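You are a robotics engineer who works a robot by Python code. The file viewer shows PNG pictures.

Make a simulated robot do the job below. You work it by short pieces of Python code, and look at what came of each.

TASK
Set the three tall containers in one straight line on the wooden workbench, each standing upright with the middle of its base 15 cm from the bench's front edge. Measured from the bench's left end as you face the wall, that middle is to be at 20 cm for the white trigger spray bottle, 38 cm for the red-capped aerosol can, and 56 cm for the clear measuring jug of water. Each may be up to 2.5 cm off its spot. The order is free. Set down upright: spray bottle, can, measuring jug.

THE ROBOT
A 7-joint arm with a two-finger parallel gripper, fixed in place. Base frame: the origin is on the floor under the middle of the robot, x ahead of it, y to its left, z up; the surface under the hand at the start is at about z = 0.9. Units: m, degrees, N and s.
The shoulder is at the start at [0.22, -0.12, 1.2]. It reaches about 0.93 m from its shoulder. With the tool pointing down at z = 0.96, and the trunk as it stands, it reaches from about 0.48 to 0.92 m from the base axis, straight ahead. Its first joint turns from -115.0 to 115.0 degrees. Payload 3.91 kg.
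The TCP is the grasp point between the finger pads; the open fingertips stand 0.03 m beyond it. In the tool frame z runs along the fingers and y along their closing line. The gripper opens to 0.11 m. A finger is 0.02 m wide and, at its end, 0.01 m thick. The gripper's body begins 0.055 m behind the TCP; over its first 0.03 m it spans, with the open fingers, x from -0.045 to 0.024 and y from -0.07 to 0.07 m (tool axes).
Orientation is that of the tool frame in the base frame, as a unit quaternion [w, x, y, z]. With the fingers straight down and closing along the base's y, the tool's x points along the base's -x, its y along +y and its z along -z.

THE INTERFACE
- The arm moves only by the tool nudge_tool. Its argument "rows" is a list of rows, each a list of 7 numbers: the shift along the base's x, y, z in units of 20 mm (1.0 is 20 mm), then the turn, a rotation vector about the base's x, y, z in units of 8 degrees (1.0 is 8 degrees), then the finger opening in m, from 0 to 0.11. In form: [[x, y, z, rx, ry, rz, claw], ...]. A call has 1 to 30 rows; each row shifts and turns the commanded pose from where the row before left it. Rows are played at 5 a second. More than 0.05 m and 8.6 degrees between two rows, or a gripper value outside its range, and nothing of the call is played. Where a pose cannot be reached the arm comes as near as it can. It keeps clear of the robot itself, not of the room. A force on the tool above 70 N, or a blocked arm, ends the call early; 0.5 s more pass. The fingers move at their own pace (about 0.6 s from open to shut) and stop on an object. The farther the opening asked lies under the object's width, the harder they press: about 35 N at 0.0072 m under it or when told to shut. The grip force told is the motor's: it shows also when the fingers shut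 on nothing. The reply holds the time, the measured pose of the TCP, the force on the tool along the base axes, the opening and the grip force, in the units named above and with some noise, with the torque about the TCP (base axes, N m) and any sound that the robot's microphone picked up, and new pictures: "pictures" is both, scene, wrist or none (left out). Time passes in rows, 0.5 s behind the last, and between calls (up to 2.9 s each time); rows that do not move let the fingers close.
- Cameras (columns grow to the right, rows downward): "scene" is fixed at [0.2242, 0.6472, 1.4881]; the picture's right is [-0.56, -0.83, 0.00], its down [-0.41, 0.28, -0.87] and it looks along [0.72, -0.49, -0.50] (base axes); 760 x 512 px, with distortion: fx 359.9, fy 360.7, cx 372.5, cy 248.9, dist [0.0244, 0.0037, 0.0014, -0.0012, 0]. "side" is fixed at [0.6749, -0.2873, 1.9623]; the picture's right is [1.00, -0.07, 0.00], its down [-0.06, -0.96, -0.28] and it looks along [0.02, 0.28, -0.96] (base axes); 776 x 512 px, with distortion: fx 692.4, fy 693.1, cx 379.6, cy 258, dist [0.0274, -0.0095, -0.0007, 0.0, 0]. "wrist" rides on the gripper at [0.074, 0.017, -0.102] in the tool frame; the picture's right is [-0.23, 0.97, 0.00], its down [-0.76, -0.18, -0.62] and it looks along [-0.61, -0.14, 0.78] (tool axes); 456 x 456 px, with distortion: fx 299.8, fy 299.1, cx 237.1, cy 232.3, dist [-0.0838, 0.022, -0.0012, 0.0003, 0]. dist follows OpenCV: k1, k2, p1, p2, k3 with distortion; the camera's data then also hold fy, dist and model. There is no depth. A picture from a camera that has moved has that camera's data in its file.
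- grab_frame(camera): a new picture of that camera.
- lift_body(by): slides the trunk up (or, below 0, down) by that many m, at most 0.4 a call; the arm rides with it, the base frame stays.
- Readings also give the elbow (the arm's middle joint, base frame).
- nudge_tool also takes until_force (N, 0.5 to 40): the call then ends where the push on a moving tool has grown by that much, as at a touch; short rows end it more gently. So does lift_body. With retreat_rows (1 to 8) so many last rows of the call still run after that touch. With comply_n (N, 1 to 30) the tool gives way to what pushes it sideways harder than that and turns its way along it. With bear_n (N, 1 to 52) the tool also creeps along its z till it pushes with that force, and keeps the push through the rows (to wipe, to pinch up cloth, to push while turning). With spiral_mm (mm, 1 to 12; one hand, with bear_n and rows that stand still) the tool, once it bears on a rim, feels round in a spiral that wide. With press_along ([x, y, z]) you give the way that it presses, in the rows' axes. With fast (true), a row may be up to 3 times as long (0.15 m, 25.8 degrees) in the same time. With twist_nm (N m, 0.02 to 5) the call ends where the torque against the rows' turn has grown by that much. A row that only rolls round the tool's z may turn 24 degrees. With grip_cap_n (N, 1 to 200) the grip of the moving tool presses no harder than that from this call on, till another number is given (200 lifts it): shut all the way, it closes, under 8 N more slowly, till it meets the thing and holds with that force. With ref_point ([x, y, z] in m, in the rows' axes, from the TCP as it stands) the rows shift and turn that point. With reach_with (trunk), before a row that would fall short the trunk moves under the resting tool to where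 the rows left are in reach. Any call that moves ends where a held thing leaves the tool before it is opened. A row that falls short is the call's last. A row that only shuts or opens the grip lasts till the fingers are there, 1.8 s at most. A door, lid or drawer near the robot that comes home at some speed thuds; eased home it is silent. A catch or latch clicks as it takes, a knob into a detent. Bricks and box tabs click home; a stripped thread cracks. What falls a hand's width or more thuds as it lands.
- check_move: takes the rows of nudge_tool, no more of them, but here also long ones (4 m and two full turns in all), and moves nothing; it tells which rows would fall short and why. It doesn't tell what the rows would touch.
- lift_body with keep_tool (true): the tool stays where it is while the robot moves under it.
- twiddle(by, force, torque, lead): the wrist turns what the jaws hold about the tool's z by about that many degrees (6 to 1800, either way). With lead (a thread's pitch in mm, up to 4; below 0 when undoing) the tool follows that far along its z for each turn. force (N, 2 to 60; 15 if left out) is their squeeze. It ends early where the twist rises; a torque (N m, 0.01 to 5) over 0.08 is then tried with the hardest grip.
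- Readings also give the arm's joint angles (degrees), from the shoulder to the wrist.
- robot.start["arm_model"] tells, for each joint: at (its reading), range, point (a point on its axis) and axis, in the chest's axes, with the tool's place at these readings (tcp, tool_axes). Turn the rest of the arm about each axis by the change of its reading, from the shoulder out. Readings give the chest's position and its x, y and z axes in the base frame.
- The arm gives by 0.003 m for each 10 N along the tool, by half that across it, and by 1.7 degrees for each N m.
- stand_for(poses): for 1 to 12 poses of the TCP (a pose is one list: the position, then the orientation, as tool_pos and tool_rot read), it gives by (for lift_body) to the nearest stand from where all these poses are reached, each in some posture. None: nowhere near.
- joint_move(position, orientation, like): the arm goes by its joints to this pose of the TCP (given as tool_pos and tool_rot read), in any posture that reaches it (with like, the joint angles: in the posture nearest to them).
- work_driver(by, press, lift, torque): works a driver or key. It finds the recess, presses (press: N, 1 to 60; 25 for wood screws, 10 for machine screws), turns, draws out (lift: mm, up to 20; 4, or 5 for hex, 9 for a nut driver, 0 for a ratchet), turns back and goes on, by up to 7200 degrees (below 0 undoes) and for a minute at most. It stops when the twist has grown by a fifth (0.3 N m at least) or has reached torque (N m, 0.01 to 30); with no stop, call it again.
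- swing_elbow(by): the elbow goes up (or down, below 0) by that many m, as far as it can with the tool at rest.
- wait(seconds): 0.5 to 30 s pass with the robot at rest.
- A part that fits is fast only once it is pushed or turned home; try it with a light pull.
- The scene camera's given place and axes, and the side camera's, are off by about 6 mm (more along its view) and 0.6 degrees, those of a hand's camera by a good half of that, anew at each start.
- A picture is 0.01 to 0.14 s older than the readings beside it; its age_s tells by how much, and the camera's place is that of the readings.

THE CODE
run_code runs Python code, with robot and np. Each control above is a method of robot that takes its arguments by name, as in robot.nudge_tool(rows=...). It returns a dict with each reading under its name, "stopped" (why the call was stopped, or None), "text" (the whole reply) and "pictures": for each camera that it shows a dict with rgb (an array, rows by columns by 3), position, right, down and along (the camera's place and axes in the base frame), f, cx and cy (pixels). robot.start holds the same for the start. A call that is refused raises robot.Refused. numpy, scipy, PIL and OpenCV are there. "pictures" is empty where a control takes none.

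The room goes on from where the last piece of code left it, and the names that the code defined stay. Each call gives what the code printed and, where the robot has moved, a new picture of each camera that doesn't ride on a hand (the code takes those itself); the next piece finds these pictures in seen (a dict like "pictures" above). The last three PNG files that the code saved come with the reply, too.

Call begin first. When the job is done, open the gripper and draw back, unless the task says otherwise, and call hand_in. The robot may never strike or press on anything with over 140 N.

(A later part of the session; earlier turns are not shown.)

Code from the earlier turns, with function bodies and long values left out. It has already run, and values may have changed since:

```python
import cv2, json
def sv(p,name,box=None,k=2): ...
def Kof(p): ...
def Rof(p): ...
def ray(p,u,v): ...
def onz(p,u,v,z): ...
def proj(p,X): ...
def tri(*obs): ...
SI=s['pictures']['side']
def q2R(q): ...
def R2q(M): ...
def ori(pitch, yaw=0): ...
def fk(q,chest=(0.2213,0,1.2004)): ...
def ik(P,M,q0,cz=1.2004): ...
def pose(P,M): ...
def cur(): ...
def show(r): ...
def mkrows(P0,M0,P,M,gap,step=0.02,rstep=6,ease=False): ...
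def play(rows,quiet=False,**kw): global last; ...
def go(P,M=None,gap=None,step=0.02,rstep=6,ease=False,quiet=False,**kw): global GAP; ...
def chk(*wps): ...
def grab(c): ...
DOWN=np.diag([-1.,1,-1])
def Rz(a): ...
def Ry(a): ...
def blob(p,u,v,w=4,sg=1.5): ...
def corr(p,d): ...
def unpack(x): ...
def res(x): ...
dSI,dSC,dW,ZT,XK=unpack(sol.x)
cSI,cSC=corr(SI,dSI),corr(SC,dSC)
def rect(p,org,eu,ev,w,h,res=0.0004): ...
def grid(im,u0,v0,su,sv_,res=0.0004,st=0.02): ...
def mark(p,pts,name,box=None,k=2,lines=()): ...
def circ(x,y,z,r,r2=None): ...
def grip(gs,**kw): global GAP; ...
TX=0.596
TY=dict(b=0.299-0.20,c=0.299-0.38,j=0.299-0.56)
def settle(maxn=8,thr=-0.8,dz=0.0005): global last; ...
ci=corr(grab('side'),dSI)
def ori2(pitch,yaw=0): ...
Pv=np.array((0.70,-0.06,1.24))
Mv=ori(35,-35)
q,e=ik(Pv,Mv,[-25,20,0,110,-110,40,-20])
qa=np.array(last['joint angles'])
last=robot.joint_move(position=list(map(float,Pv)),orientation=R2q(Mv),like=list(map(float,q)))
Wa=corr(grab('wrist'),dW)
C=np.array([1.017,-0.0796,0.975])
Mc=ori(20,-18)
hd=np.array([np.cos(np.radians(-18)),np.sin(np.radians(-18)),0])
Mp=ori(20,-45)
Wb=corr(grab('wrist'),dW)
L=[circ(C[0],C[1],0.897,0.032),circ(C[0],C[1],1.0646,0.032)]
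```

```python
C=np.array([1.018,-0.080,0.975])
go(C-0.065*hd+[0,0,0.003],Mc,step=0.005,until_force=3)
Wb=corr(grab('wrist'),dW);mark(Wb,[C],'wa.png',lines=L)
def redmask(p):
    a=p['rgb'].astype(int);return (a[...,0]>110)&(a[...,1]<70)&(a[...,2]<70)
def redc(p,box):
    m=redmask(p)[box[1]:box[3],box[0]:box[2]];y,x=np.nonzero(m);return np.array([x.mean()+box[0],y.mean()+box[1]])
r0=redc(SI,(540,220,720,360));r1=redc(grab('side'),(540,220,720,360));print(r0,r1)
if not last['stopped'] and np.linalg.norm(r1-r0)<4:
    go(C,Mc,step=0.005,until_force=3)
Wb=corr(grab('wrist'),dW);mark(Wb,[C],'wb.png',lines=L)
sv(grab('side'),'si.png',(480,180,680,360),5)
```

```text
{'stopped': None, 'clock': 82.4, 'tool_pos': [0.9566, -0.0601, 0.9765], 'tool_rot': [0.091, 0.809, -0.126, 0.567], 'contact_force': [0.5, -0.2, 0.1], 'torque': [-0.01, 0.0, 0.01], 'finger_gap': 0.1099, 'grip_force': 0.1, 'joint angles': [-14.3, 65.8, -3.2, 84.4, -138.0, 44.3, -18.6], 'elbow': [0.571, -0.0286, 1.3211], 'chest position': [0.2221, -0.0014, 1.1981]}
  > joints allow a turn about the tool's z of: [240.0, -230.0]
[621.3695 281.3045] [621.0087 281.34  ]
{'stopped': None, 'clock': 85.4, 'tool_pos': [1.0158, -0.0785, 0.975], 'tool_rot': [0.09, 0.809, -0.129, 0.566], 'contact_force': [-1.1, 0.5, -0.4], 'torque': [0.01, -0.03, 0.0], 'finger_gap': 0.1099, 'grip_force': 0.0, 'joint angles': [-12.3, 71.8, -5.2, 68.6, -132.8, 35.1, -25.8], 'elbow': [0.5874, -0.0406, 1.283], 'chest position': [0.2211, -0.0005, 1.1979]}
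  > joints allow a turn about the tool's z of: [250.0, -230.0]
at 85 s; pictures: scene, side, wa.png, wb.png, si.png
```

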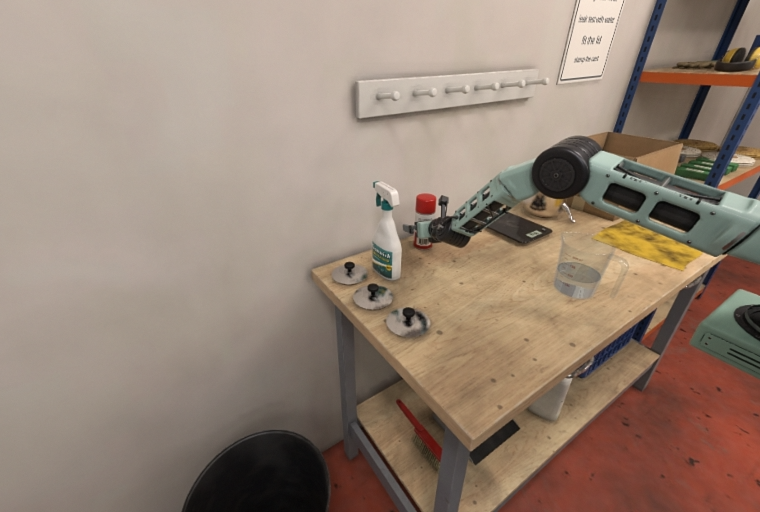

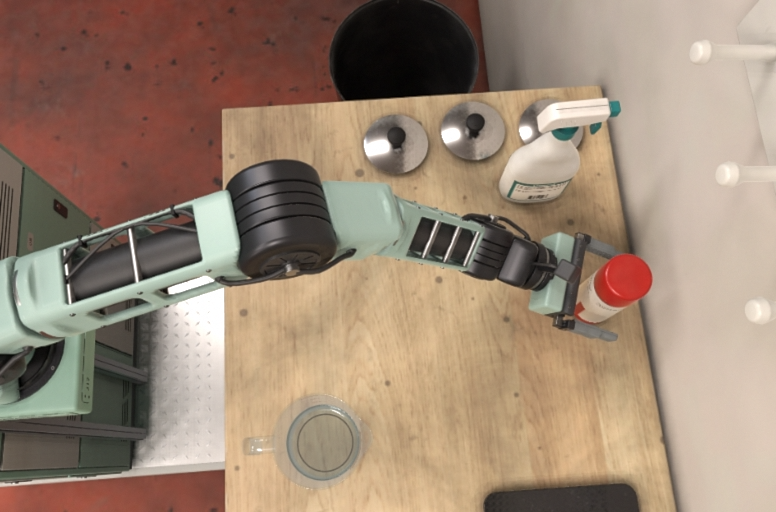

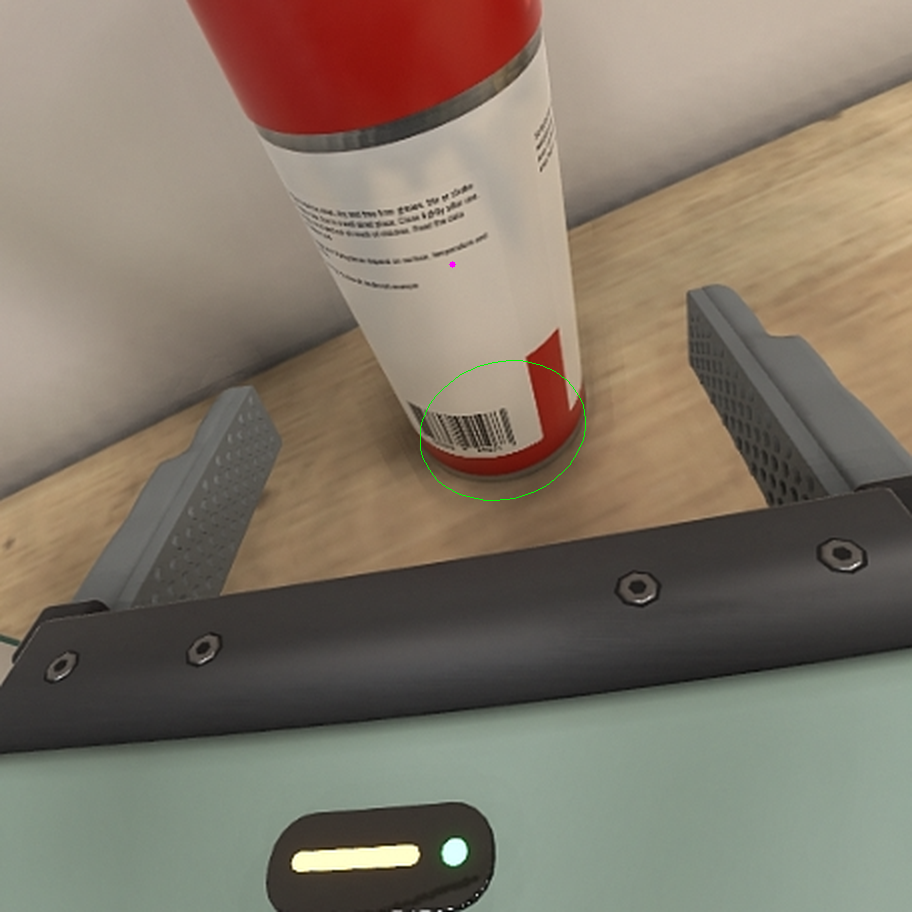

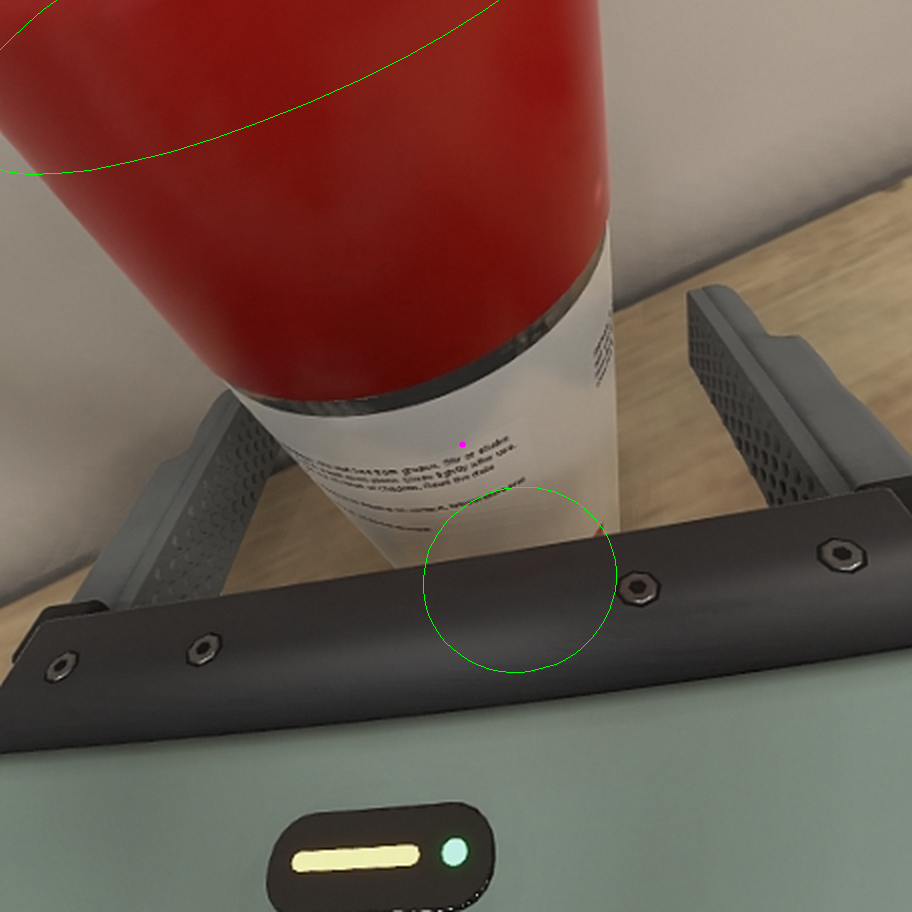

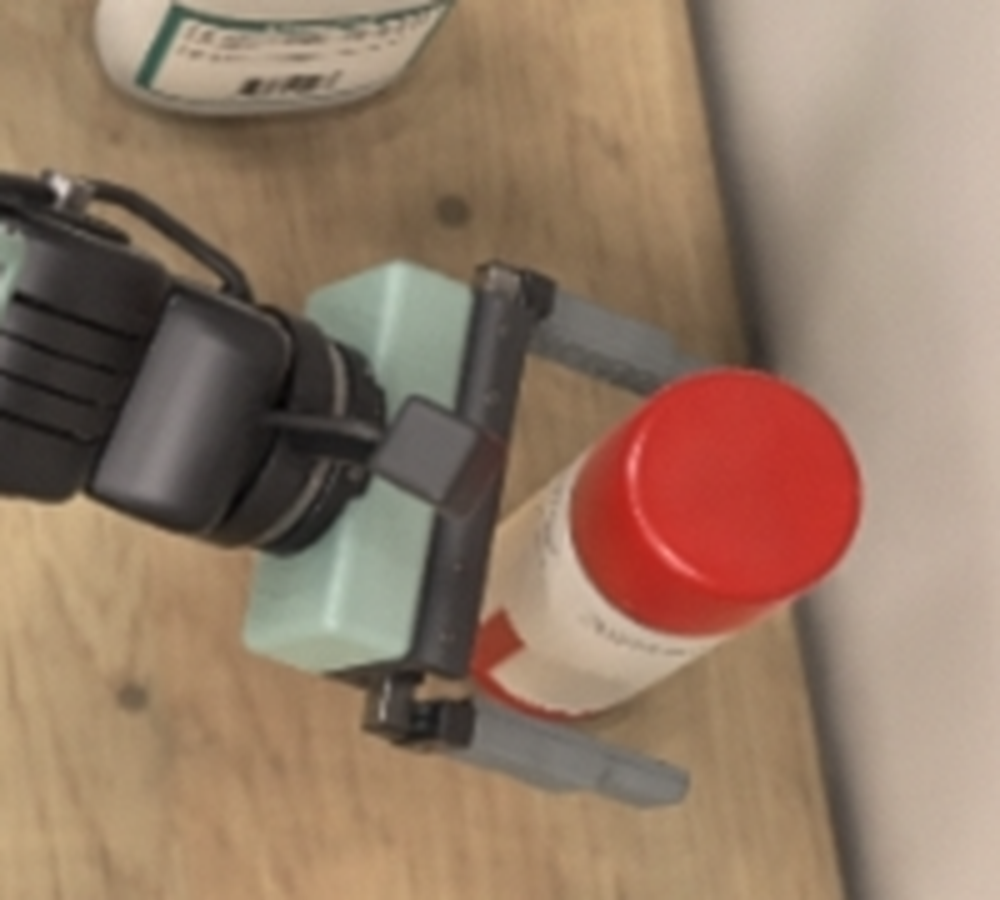

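```python
grip([0.095,0.085,0.078,0.072,0.068,0.064,0.06,0.055,0.05,0.05,0.05],grip_cap_n=25)
PGc,MGc=cur()
if 0.055<last['finger_gap']<0.075 and last['grip_force']>15:
    go(PGc+[-0.003,0,0.04],MGc,step=0.005)
    last=robot.wait(seconds=0.6);show(last)
sv(grab('wrist'),'w.png')
sv(grab('scene'),'sc.png',(360,160,500,290),6)
```

```text
{'stopped': None, 'clock': 90.1, 'tool_pos': [1.0158, -0.0784, 0.9755], 'tool_rot': [0.088, 0.809, -0.131, 0.566], 'contact_force': [0.0, -0.5, 1.5], 'torque': [0.01, 0.01, 0.01], 'finger_gap': 0.0652, 'grip_force': 20.8, 'joint angles': [-12.2, 71.8, -5.1, 68.6, -133.1, 35.2, -25.3], 'elbow': [0.588, -0.0434, 1.2844], 'chest position': [0.221, -0.0005, 1.1979]}
  > mean force: [0.12, -0.21, 0.08]
  > joints allow a turn about the tool's z of: [250.0, -230.0]
{'stopped': None, 'clock': 92.4, 'tool_pos': [1.0134, -0.0781, 1.0143], 'tool_rot': [0.087, 0.809, -0.131, 0.566], 'contact_force': [-1.1, 0.5, -3.5], 'torque': [0.0, 0.03, 0.0], 'finger_gap': 0.0652, 'grip_force': 20.8, 'joint angles': [-12.6, 66.9, -5.7, 72.0, -131.9, 33.7, -26.7], 'elbow': [0.5784, -0.045, 1.3149], 'chest position': [0.2212, -0.0005, 1.1979]}
  > joints allow a turn about the tool's z of: [250.0, -220.0]
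{'stopped': None, 'clock': 93.0, 'tool_pos': [1.0138, -0.0775, 1.0143], 'tool_rot': [0.087, 0.81, -0.131, 0.566], 'contact_force': [-0.1, 0.5, -2.8], 'torque': [0.07, 0.0, -0.03], 'finger_gap': 0.0652, 'grip_force': 21.0, 'joint angles': [-12.7, 66.9, -5.7, 72.0, -131.8, 33.7, -26.7], 'elbow': [0.5809, -0.0413, 1.3126], 'chest position': [0.2212, -0.0005, 1.1979]}
  > mean force: [0.12, 0.39, -2.71]
at 93 s; pictures: scene, side, w.png, sc.png
```

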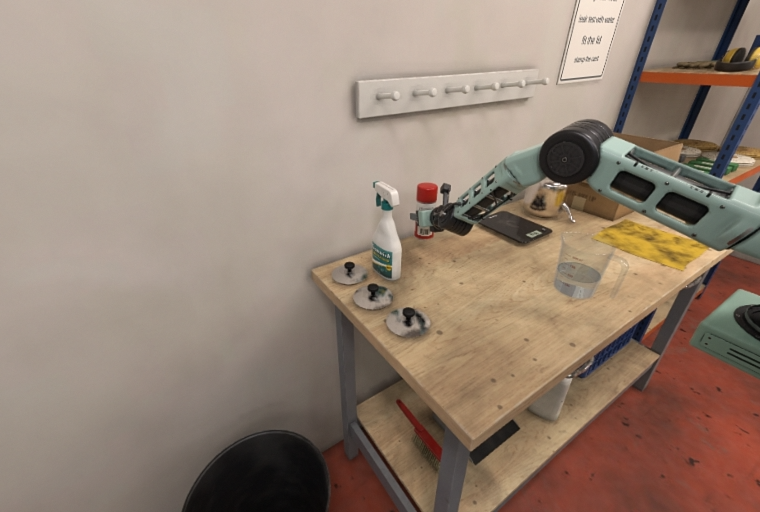

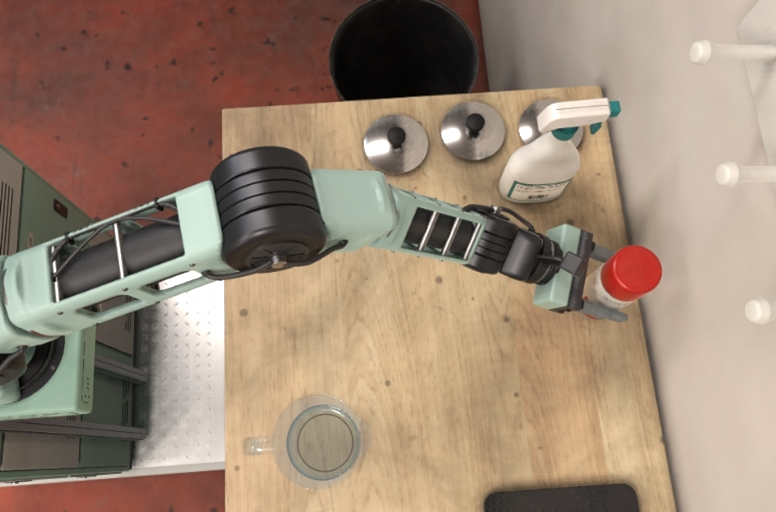

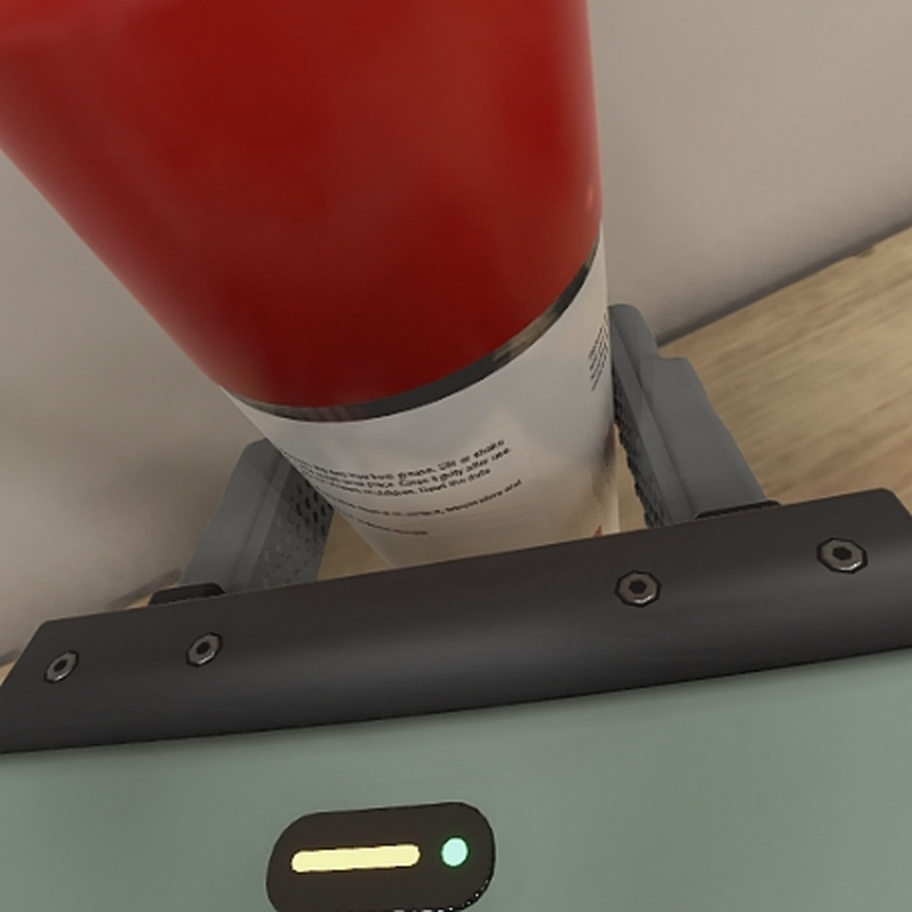

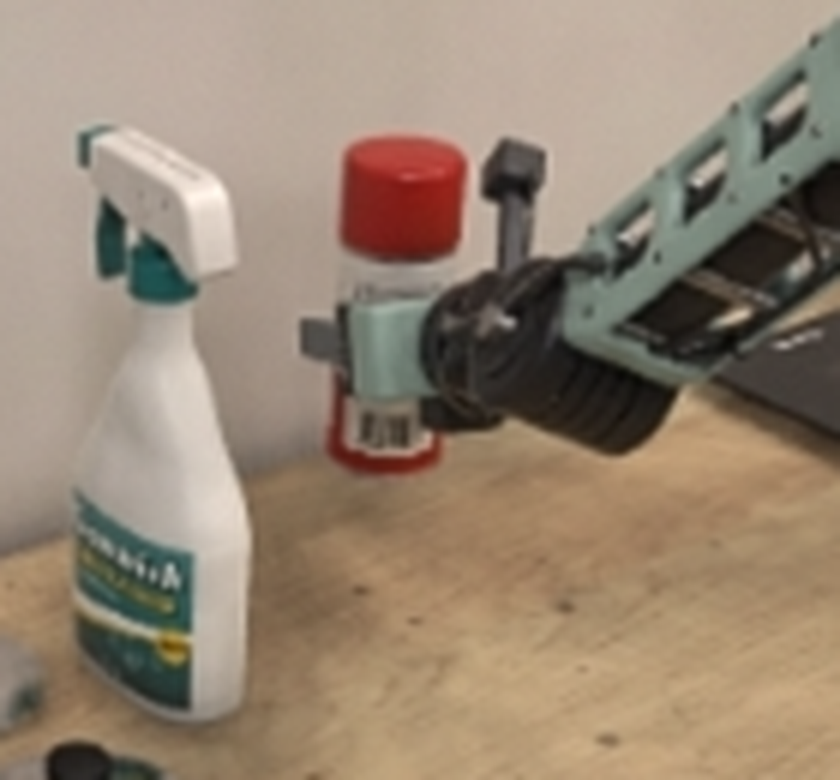

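```python
go((0.80,-0.05,1.02),Rz(-10)@MGc,step=0.018,ease=True)
Mp=Rz(-27)@MGc
go((TX-0.001,TY['c']+0.001,1.01),Mp,step=0.014,ease=True)
L=[circ(TX,TY['c'],0.9,0.033),circ(TX,TY['c'],0.935,0.033),circ(TX,TY['c'],1.105,0.033)]
mark(corr(grab('side'),dSI),[],'si.png',(200,180,420,440),4,lines=L)
```

```text
{'stopped': None, 'clock': 97.2, 'tool_pos': [0.8002, -0.0495, 1.0194], 'tool_rot': [0.138, 0.795, -0.201, 0.555], 'contact_force': [0.6, -0.3, -2.2], 'torque': [-0.04, 0.03, 0.0], 'finger_gap': 0.0652, 'grip_force': 21.5, 'joint angles': [-21.9, 51.1, -0.6, 115.0, -125.5, 60.9, -11.4], 'elbow': [0.5176, -0.0017, 1.4096], 'chest position': [0.2206, -0.0004, 1.2]}
  > joints allow a turn about the tool's z of: [240.0, -240.0]
{'stopped': None, 'clock': 102.3, 'tool_pos': [0.5927, -0.0826, 1.0098], 'tool_rot': [0.216, 0.757, -0.314, 0.53], 'contact_force': [0.5, 0.4, -3.0], 'torque': [0.0, 0.02, 0.02], 'finger_gap': 0.0652, 'grip_force': 20.9, 'joint angles': [-30.5, 49.3, 6.2, 140.8, -102.9, 76.6, 9.5], 'elbow': [0.4876, 0.0429, 1.4219], 'chest position': [0.2215, -0.0006, 1.1989]}
  > joints allow a turn about the tool's z of: [170.0, -180.0]
at 102 s; pictures: scene, side, si.png
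```

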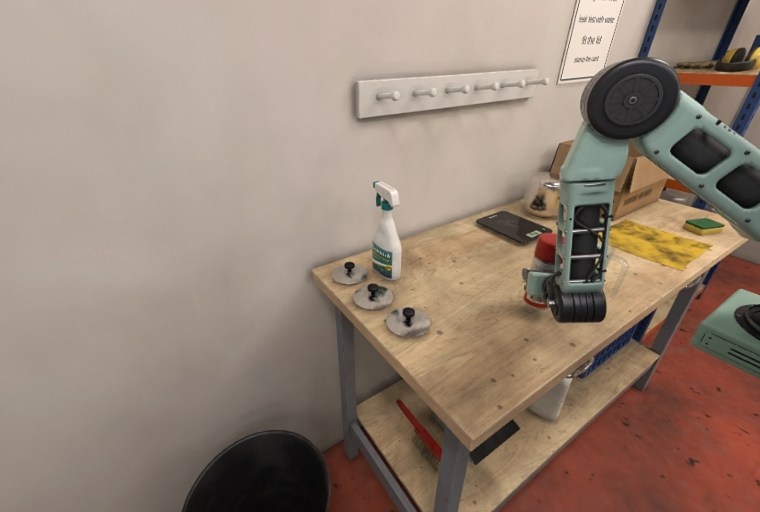

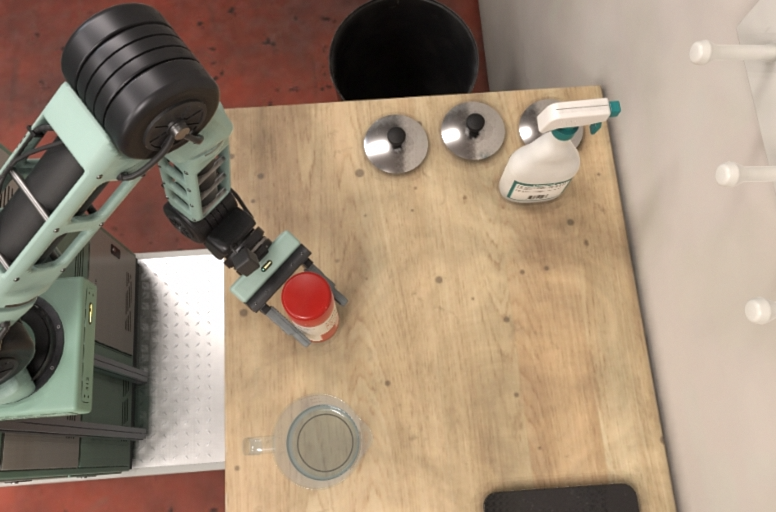

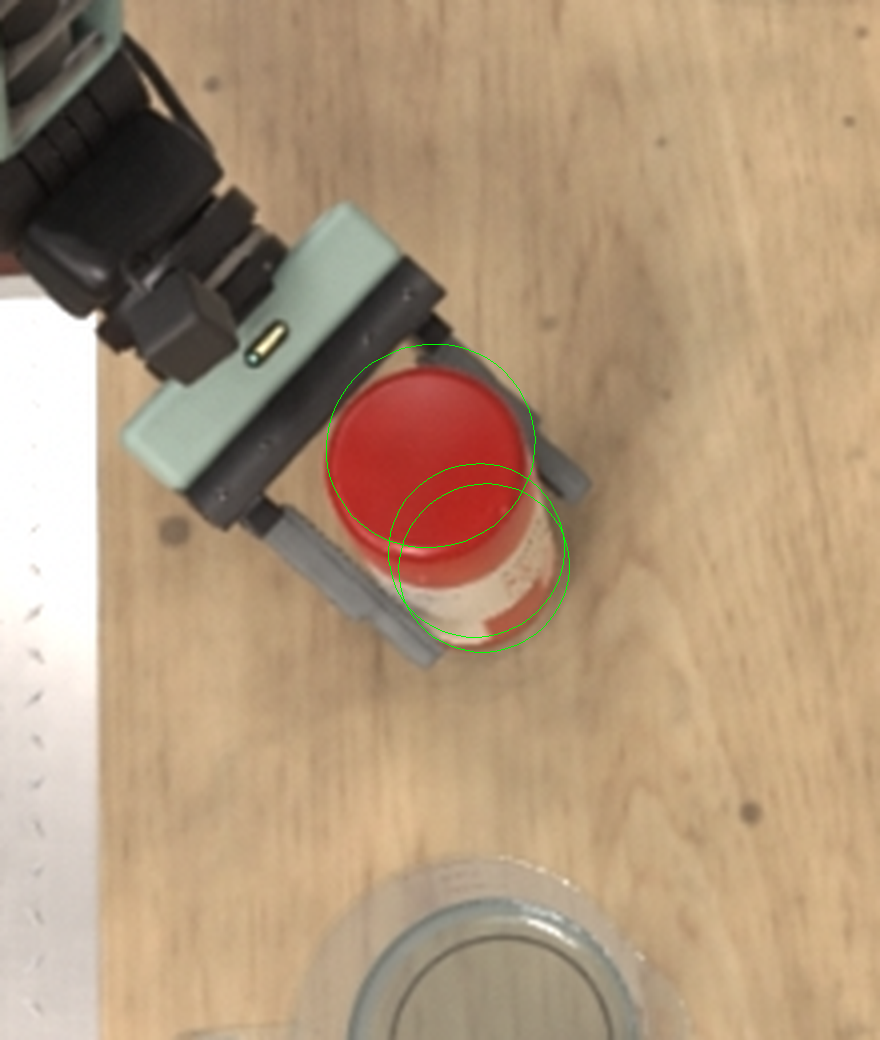

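```python
Pp=np.array([TX,TY['c']+0.003,0.0])
go(Pp+[0,0,0.984],Mp,step=0.004,until_force=4)
go(Pp+[0,0,0.970],Mp,step=0.0007,until_force=3)
last=robot.wait(seconds=0.6);show(last)
ok=last['mean force'][2]>-0.6 or settle(thr=-0.6)
print(ok)
if ok and last['tool_pos'][2]<0.98:
    grip([0.06,0.064,0.068,0.073,0.08,0.095,0.11,0.11])
    P0,M0=cur();h2=np.array([np.cos(np.radians(-45)),np.sin(np.radians(-45)),0])
    go(P0-0.09*h2+[0,0,0.03],M0,step=0.008)
sv(grab('wrist'),'w.png')
```

```text
{'stopped': None, 'clock': 104.1, 'tool_pos': [0.5983, -0.0774, 0.9845], 'tool_rot': [0.219, 0.756, -0.317, 0.529], 'contact_force': [-0.6, -0.1, -2.5], 'torque': [0.01, 0.02, 0.01], 'finger_gap': 0.0652, 'grip_force': 20.6, 'joint angles': [-30.9, 53.8, 5.9, 137.8, -103.0, 76.8, 11.0], 'elbow': [0.5011, 0.0525, 1.396], 'chest position': [0.2215, -0.0006, 1.1989]}
  > joints allow a turn about the tool's z of: [170.0, -180.0]
{'stopped': "stopped in row 17: the force on the tool changed by as much as was asked; the commanded pose now lies on the row's line, as far along as the tool got", 'clock': 107.9, 'tool_pos': [0.5955, -0.0775, 0.9755], 'tool_rot': [0.22, 0.756, -0.318, 0.529], 'contact_force': [-1.1, -0.7, -0.7], 'torque': [-0.02, -0.03, -0.01], 'finger_gap': 0.0652, 'grip_force': 20.9, 'joint angles': [-31.1, 55.5, 5.7, 137.0, -103.1, 77.1, 12.0], 'elbow': [0.5059, 0.0561, 1.385], 'chest position': [0.2214, -0.0007, 1.1989]}
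  > joints allow a turn about the tool's z of: [170.0, -190.0]
  > stopped in row 17: the force on the tool changed by as much as was asked; the commanded pose now lies on the row's line, as far along as the tool got
{'stopped': None, 'clock': 108.5, 'tool_pos': [0.5955, -0.0774, 0.9755], 'tool_rot': [0.22, 0.755, -0.319, 0.529], 'contact_force': [-0.2, -0.7, -1.7], 'torque': [-0.03, 0.01, -0.03], 'finger_gap': 0.0652, 'grip_force': 21.2, 'joint angles': [-31.1, 55.5, 5.7, 137.0, -103.1, 77.1, 12.0], 'elbow': [0.5059, 0.0561, 1.385], 'chest position': [0.2214, -0.0006, 1.1989]}
  > mean force: [-0.54, -0.61, -0.87]
[0.5955, -0.0774, 0.9755] [-0.13, -0.52, -1.2] [-0.03, -0.05, -0.03]
[0.5954, -0.0774, 0.9755] [-0.86, -1.06, 1.91] [0.05, -0.01, -0.01]
True
{'stopped': None, 'clock': 114.2, 'tool_pos': [0.5954, -0.0771, 0.9758], 'tool_rot': [0.221, 0.756, -0.318, 0.529], 'contact_force': [-1.5, 0.0, -0.3], 'torque': [0.01, 0.0, -0.01], 'finger_gap': 0.1095, 'grip_force': 0.1, 'joint angles': [-31.2, 55.5, 5.7, 137.0, -103.0, 77.0, 11.8], 'elbow': [0.507, 0.0583, 1.3856], 'chest position': [0.2214, -0.0006, 1.1989]}
  > mean force: [-0.02, -0.26, -0.35]
  > joints allow a turn about the tool's z of: [170.0, -190.0]
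{'stopped': None, 'clock': 117.6, 'tool_pos': [0.5336, -0.0127, 1.0058], 'tool_rot': [0.221, 0.756, -0.318, 0.529], 'contact_force': [-1.3, -0.1, 0.2], 'torque': [-0.01, 0.01, 0.04], 'finger_gap': 0.1095, 'grip_force': 0.0, 'joint angles': [-40.4, 51.2, 14.2, 139.0, -87.0, 80.3, 10.6], 'elbow': [0.4575, 0.0941, 1.4121], 'chest position': [0.2213, -0.0005, 1.1989]}
  > joints allow a turn about the tool's z of: [160.0, -180.0]
at 118 s; pictures: scene, side, w.png
```

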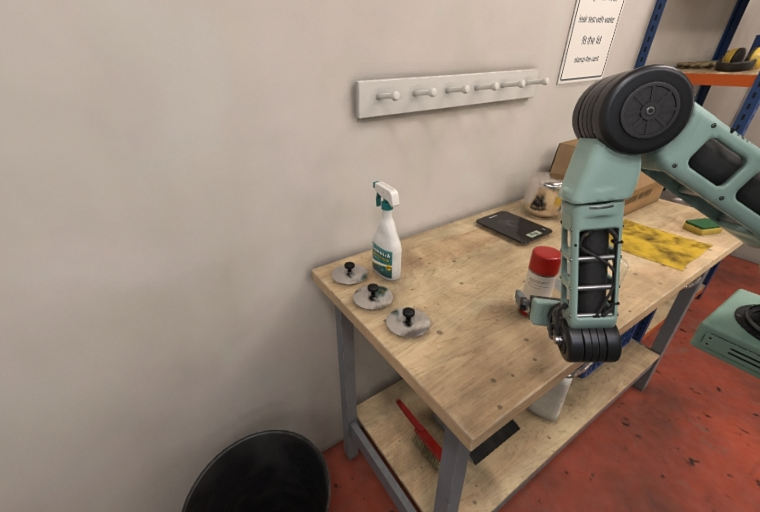

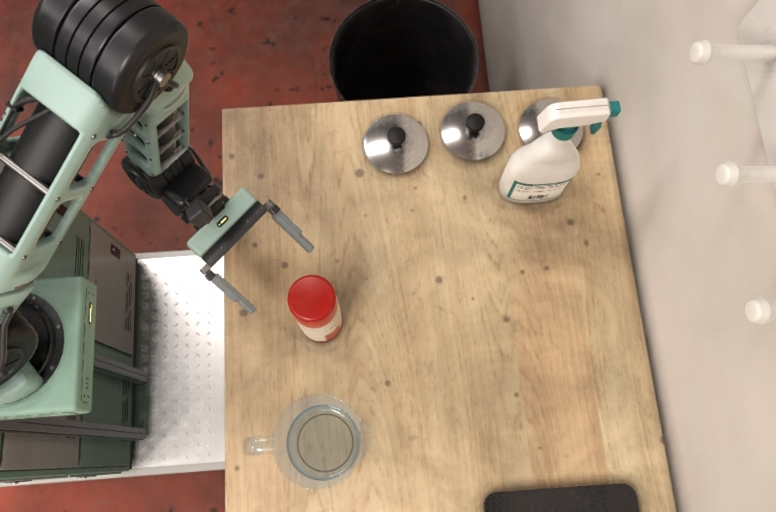

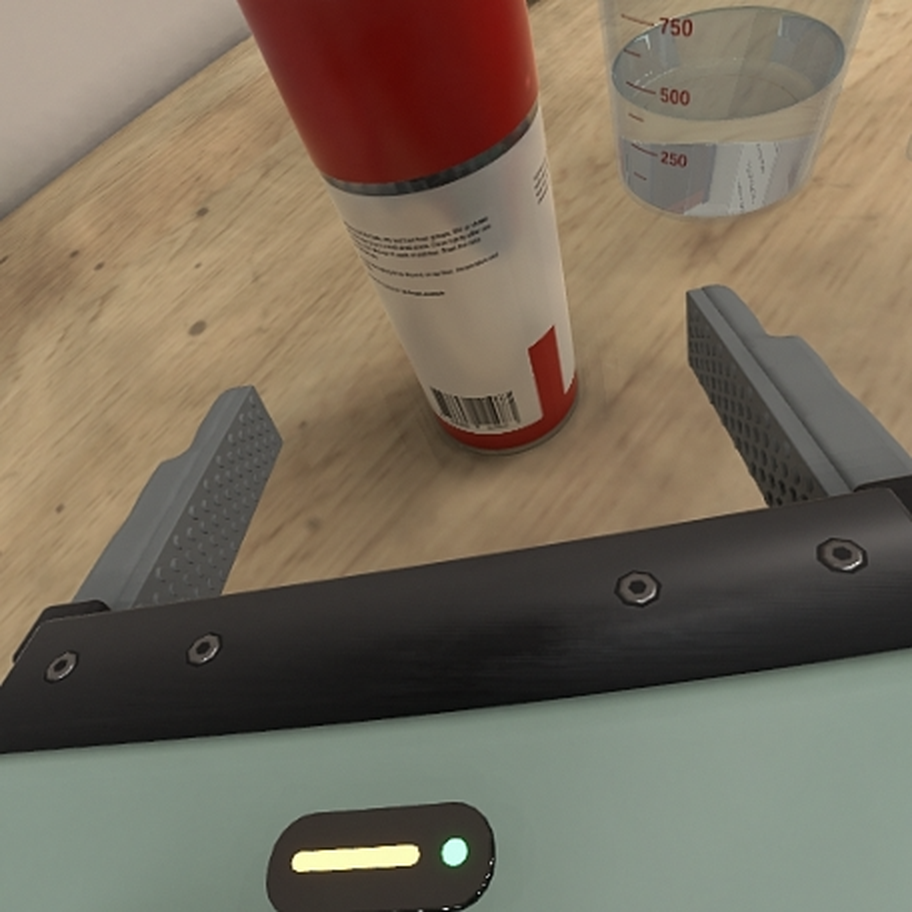

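```python
Mb=ori(18,0)
B=np.array([0.948,0.122,0.98])
chk(((0.55,0.07,1.06),ori(20,-35)),((0.70,0.12,1.08),Mb),((0.80,0.122,1.01),Mb),(B-[0.017,0,0],Mb),(B+[-0.017,0,0.04],Mb),((TX-0.017,TY['b'],1.02),Mb),((TX-0.017,TY['b'],0.98),Mb),((TX-0.11,TY['b'],1.0),Mb))
go((0.55,0.07,1.06),ori(20,-35),step=0.015,quiet=True)
go((0.70,0.12,1.10),Mb)
Wa=corr(grab('wrist'),dW)
go((0.80,0.122,1.01),Mb,step=0.012)
Wb=corr(grab('wrist'),dW)
L=[circ(B[0],B[1],z,0.052,0.03) for z in (0.902,1.0)]
mark(Wa,[],'wa.png',lines=L);mark(Wb,[B],'wb.png',lines=L)
mark(corr(grab('side'),dSI),[],'si.png',(460,80,660,240),5,lines=L)
```

```text
would fall short: row 8 (row 8: joint 4 at its end (1 is at the shoulder); short by 0.038 m and 0.0 degrees; the last pose is in reach with the trunk moved by 0.05 m; with reach_with the robot looks for a place from which the rows are in reach)
{'stopped': None, 'clock': 122.0, 'tool_pos': [0.7006, 0.1205, 1.1], 'tool_rot': [-0.002, 0.809, 0.0, 0.588], 'contact_force': [0.5, -0.7, 0.3], 'torque': [0.01, 0.03, 0.03], 'finger_gap': 0.1095, 'grip_force': 0.0, 'joint angles': [-32.0, 36.9, 9.3, 130.1, -136.3, 65.8, -13.7], 'elbow': [0.4373, 0.022, 1.4819], 'chest position': [0.2214, -0.0005, 1.1988]}
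  > joints allow a turn about the tool's z of: [250.0, -190.0]
{'stopped': None, 'clock': 124.9, 'tool_pos': [0.7998, 0.1212, 1.0082], 'tool_rot': [-0.002, 0.809, 0.0, 0.588], 'contact_force': [0.0, 1.0, 0.2], 'torque': [-0.01, 0.06, 0.0], 'finger_gap': 0.1095, 'grip_force': 0.0, 'joint angles': [-27.2, 54.6, 6.2, 111.3, -144.9, 62.8, -12.7], 'elbow': [0.5118, 0.0369, 1.388], 'chest position': [0.2216, -0.0005, 1.1989]}
  > joints allow a turn about the tool's z of: [230.0, -230.0]
at 125 s; pictures: scene, side, wa.png, wb.png, si.png
```

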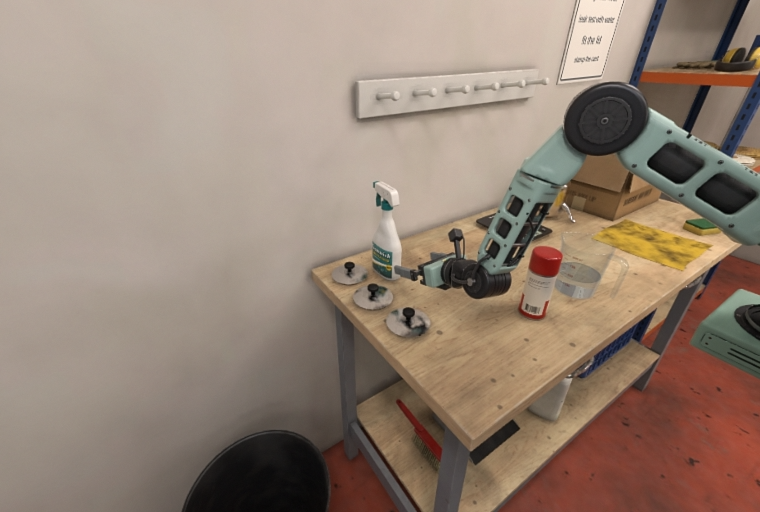

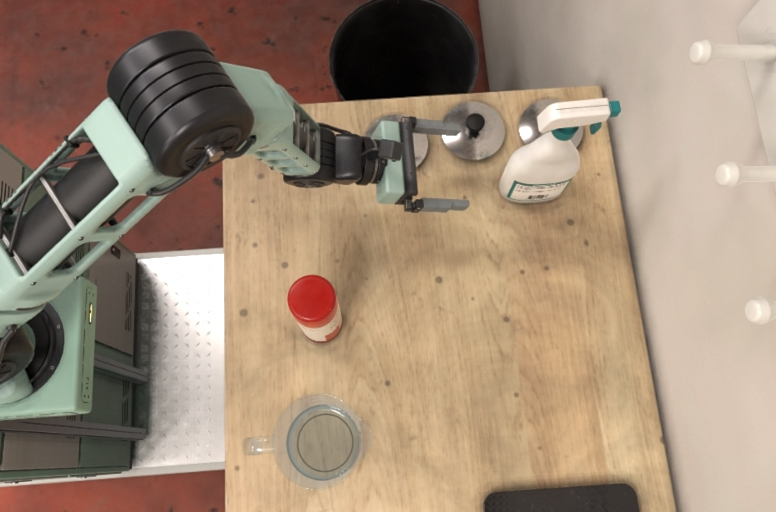

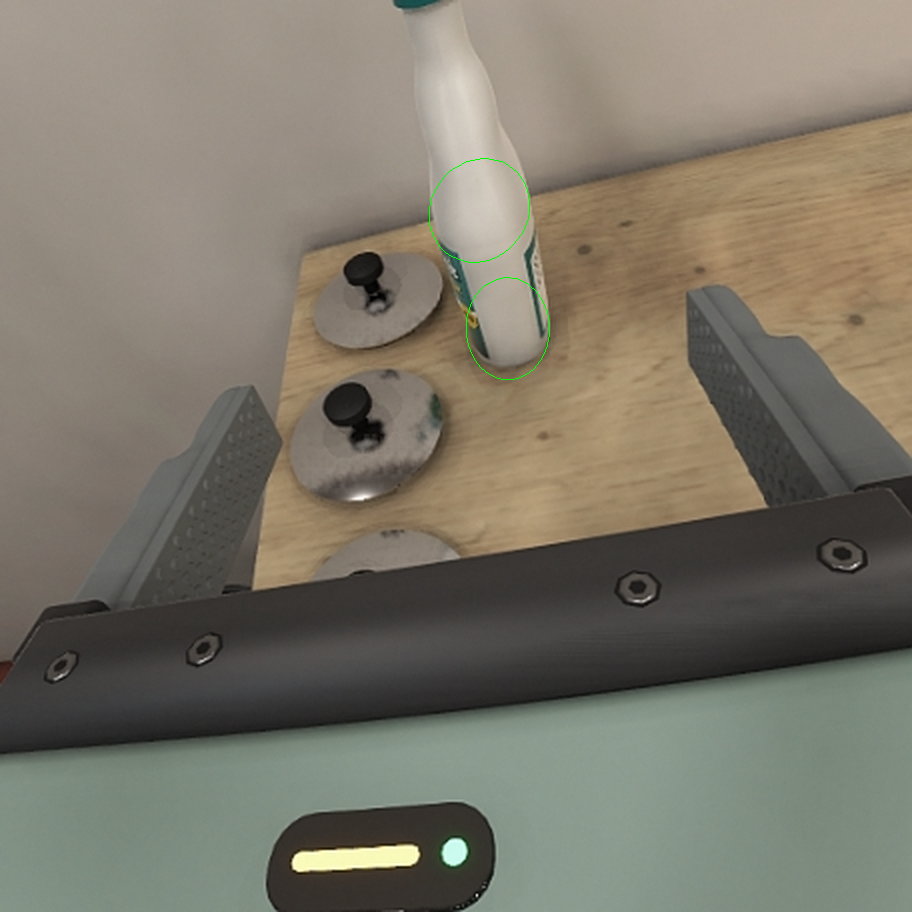

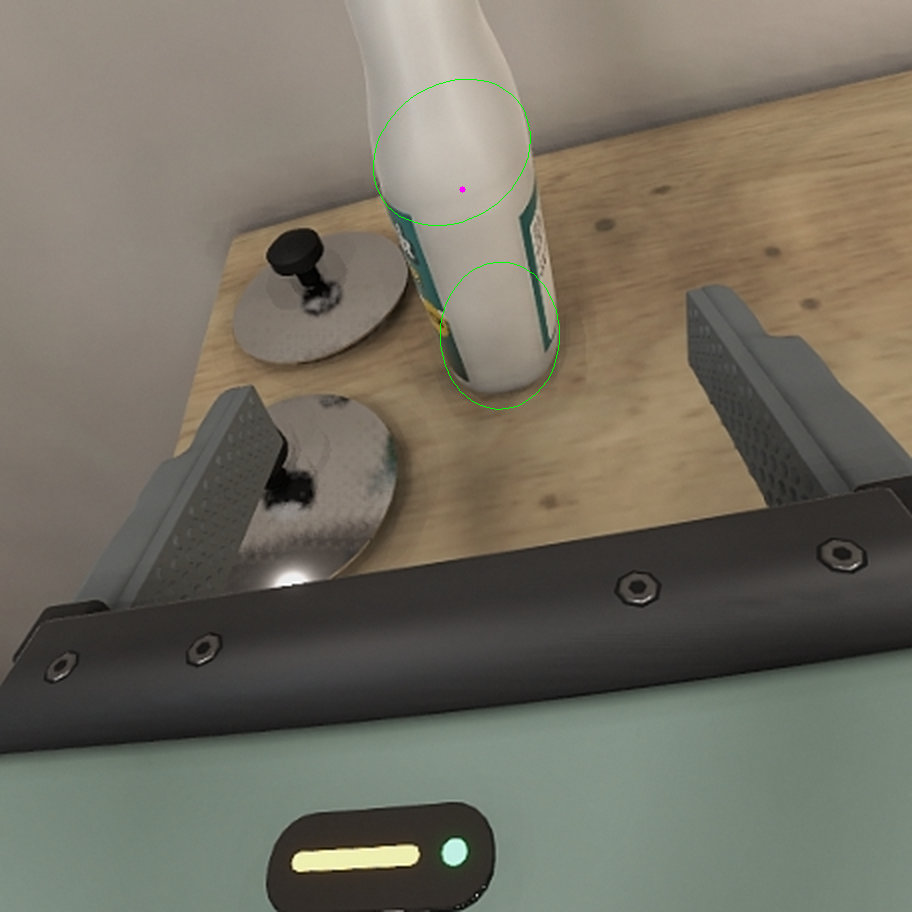

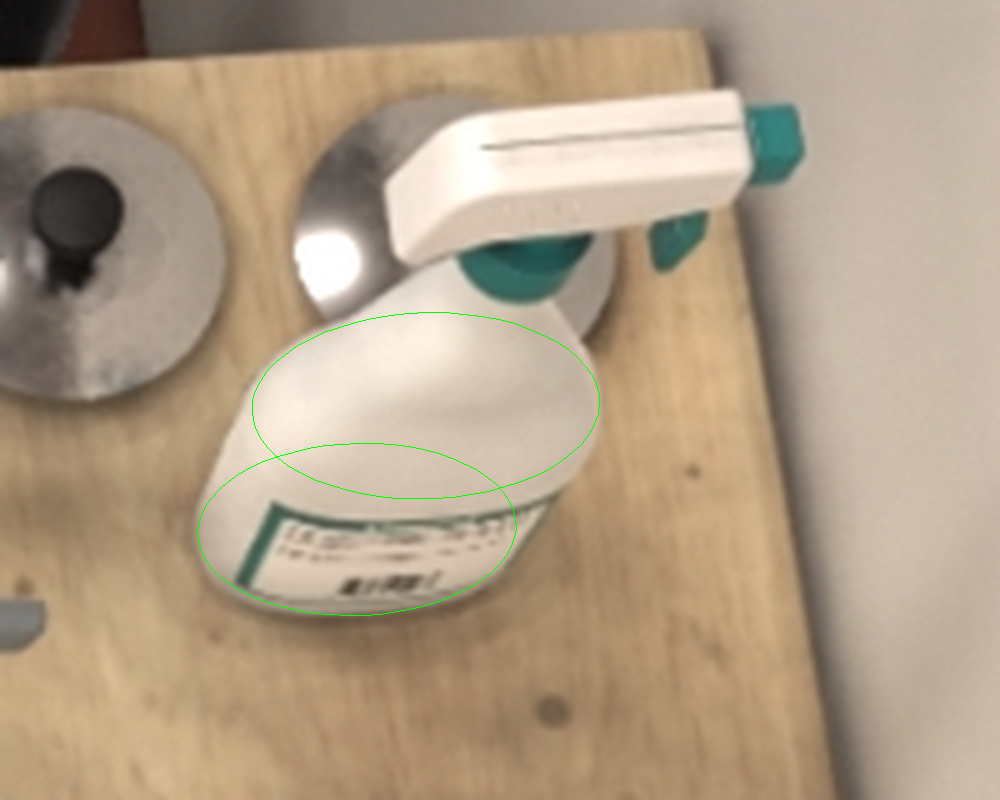

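```python
G=np.array([0.933,0.1215,0.978])
Mq=ori(18,-22);h3=np.array([np.cos(np.radians(-22)),np.sin(np.radians(-22)),0]);TB=np.array([TX,TY['b'],0.978])
chk((G,Mb),(G+[0,0,0.04],Mb),(TB-0.015*h3+[0,0,0.04],Mq),(TB-0.015*h3,Mq),(TB-0.125*h3+[0,0,0.02],Mq),(TB-0.125*h3+[0,0.03,0.25],Mq))
go((0.855,0.1215,0.983),Mb,step=0.005,until_force=3)
a=grab('side')['rgb'].astype(float)[95:205,530:625];b=SI['rgb'].astype(float)[95:205,530:625]
sh=cv2.phaseCorrelate(a.mean(2),b.mean(2));print(sh)
if not last['stopped'] and np.hypot(*sh[0])<2 and sh[1]>0.5:
    go(G,Mb,step=0.005,until_force=3)
Wb=corr(grab('wrist'),dW);mark(Wb,[B],'wb.png',lines=L)
mark(corr(grab('side'),dSI),[],'si.png',(440,80,640,240),5)
```

```text
every row is in reach
{'stopped': None, 'clock': 128.6, 'tool_pos': [0.855, 0.1231, 0.9852], 'tool_rot': [-0.002, 0.809, 0.0, 0.588], 'contact_force': [0.2, 0.9, 1.0], 'torque': [0.0, 0.01, 0.01], 'finger_gap': 0.1095, 'grip_force': 0.1, 'joint angles': [-25.4, 60.7, 4.6, 99.7, -146.8, 57.0, -14.5], 'elbow': [0.5363, 0.0356, 1.3529], 'chest position': [0.2216, -0.0005, 1.1988]}
  > joints allow a turn about the tool's z of: [230.0, -230.0]
((-0.019078643717136856, -0.00447057575975407), 1.0035016858678347)
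{'stopped': None, 'clock': 132.4, 'tool_pos': [0.9354, 0.1209, 0.9776], 'tool_rot': [0.007, 0.809, -0.002, 0.588], 'contact_force': [0.2, 0.3, -0.4], 'torque': [0.0, -0.02, 0.0], 'finger_gap': 0.1095, 'grip_force': 0.0, 'joint angles': [-22.8, 67.0, 3.6, 82.2, -145.1, 46.7, -21.3], 'elbow': [0.5563, 0.0227, 1.315], 'chest position': [0.2218, -0.0005, 1.1989]}
  > joints allow a turn about the tool's z of: [240.0, -230.0]
at 132 s; pictures: scene, side, wb.png, si.png
```

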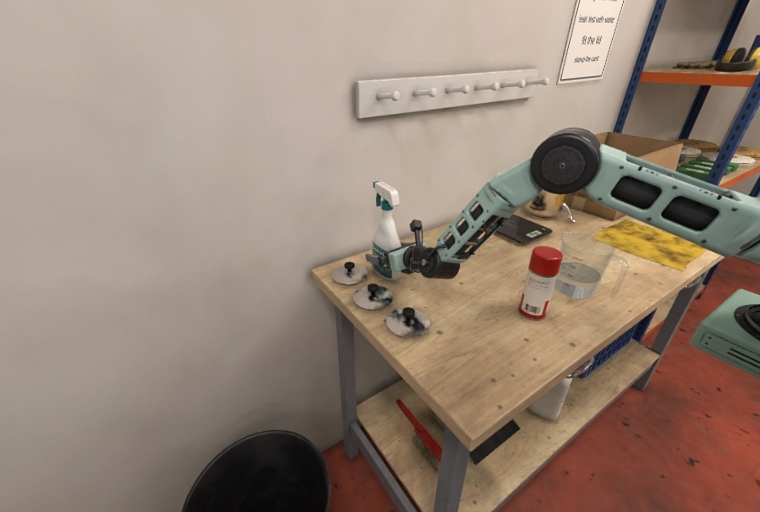

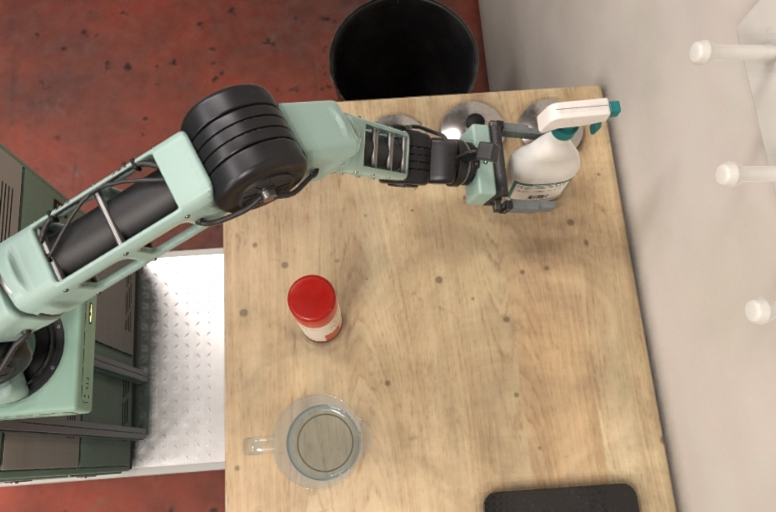

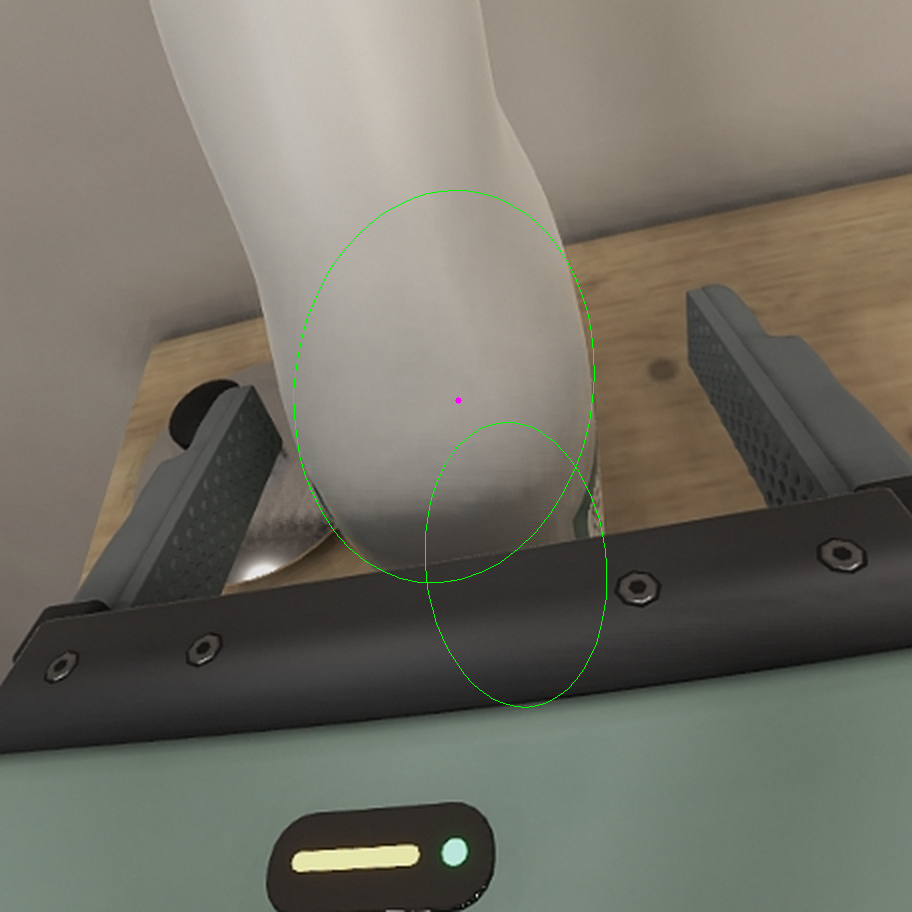

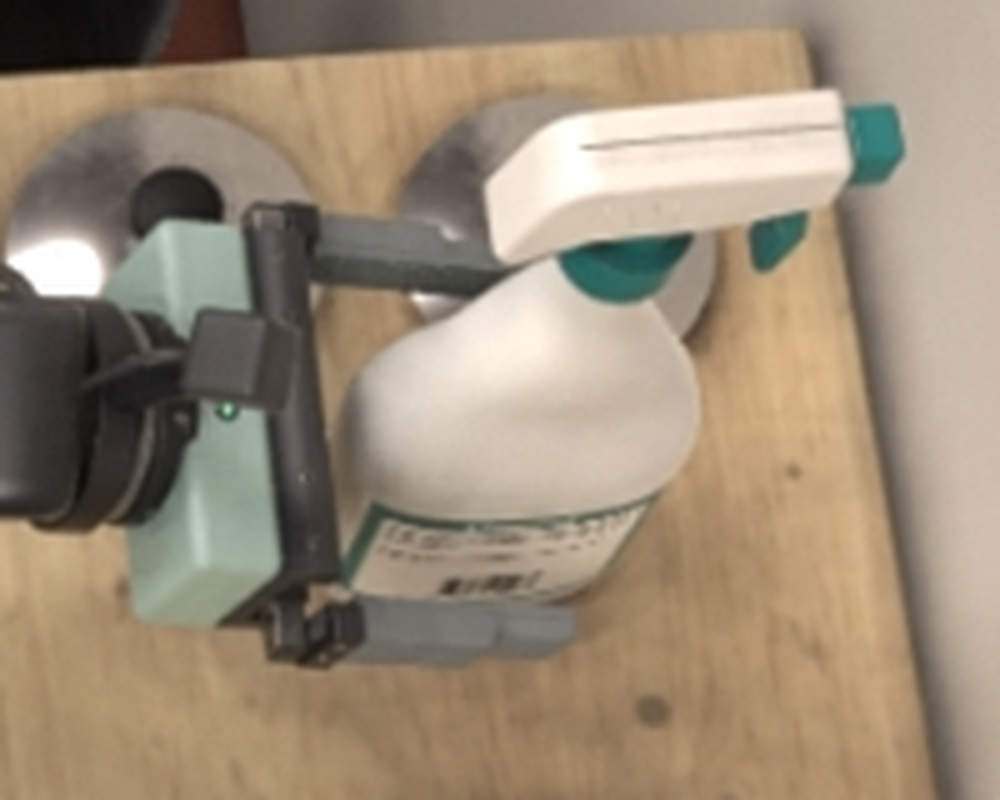

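```python
grip([0.095,0.082,0.074,0.068,0.064,0.06,0.056,0.05,0.04,0.04,0.04,0.04],grip_cap_n=28)
PGb,MGb=cur()
sv(grab('wrist'),'w0.png')
if 0.045<last['finger_gap']<0.075 and last['grip_force']>15:
    go(PGb+[0,0,0.012],MGb,step=0.003,quiet=True)
    go(PGb+[0,-0.004,0.05],MGb,step=0.006)
    last=robot.wait(seconds=0.6);show(last)
sv(grab('wrist'),'w.png')
sv(grab('scene'),'sc.png',(320,150,470,310),6)
```

```text
{'stopped': None, 'clock': 135.9, 'tool_pos': [0.9358, 0.1214, 0.9773], 'tool_rot': [0.004, 0.808, -0.002, 0.589], 'contact_force': [1.7, 0.1, 1.2], 'torque': [0.04, -0.03, -0.03], 'finger_gap': 0.056, 'grip_force': 26.5, 'joint angles': [-22.8, 67.1, 3.6, 82.1, -145.3, 46.8, -21.0], 'elbow': [0.5562, 0.0258, 1.3107], 'chest position': [0.2218, -0.0005, 1.1989]}
  > mean force: [0.31, 0.38, 0.01]
  > joints allow a turn about the tool's z of: [240.0, -230.0]
{'stopped': None, 'clock': 139.0, 'tool_pos': [0.9339, 0.1192, 1.0273], 'tool_rot': [0.004, 0.809, -0.003, 0.588], 'contact_force': [0.2, -0.9, -7.9], 'torque': [0.06, 0.12, 0.01], 'finger_gap': 0.056, 'grip_force': 26.0, 'joint angles': [-23.0, 61.0, 3.1, 85.5, -143.5, 44.3, -22.8], 'elbow': [0.5438, 0.0195, 1.3525], 'chest position': [0.2218, 0.0004, 1.199]}
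  > joints allow a turn about the tool's z of: [240.0, -220.0]
{'stopped': None, 'clock': 139.6, 'tool_pos': [0.9341, 0.1194, 1.0272], 'tool_rot': [0.004, 0.808, -0.003, 0.589], 'contact_force': [0.4, 0.6, -7.7], 'torque': [-0.04, 0.12, 0.0], 'finger_gap': 0.056, 'grip_force': 26.8, 'joint angles': [-23.0, 61.0, 3.1, 85.4, -143.5, 44.3, -22.8], 'elbow': [0.5406, 0.0169, 1.3532], 'chest position': [0.2218, 0.0004, 1.199]}
  > mean force: [-0.18, 0.2, -7.9]
at 140 s; pictures: scene, side, w0.png, w.png, sc.png
```

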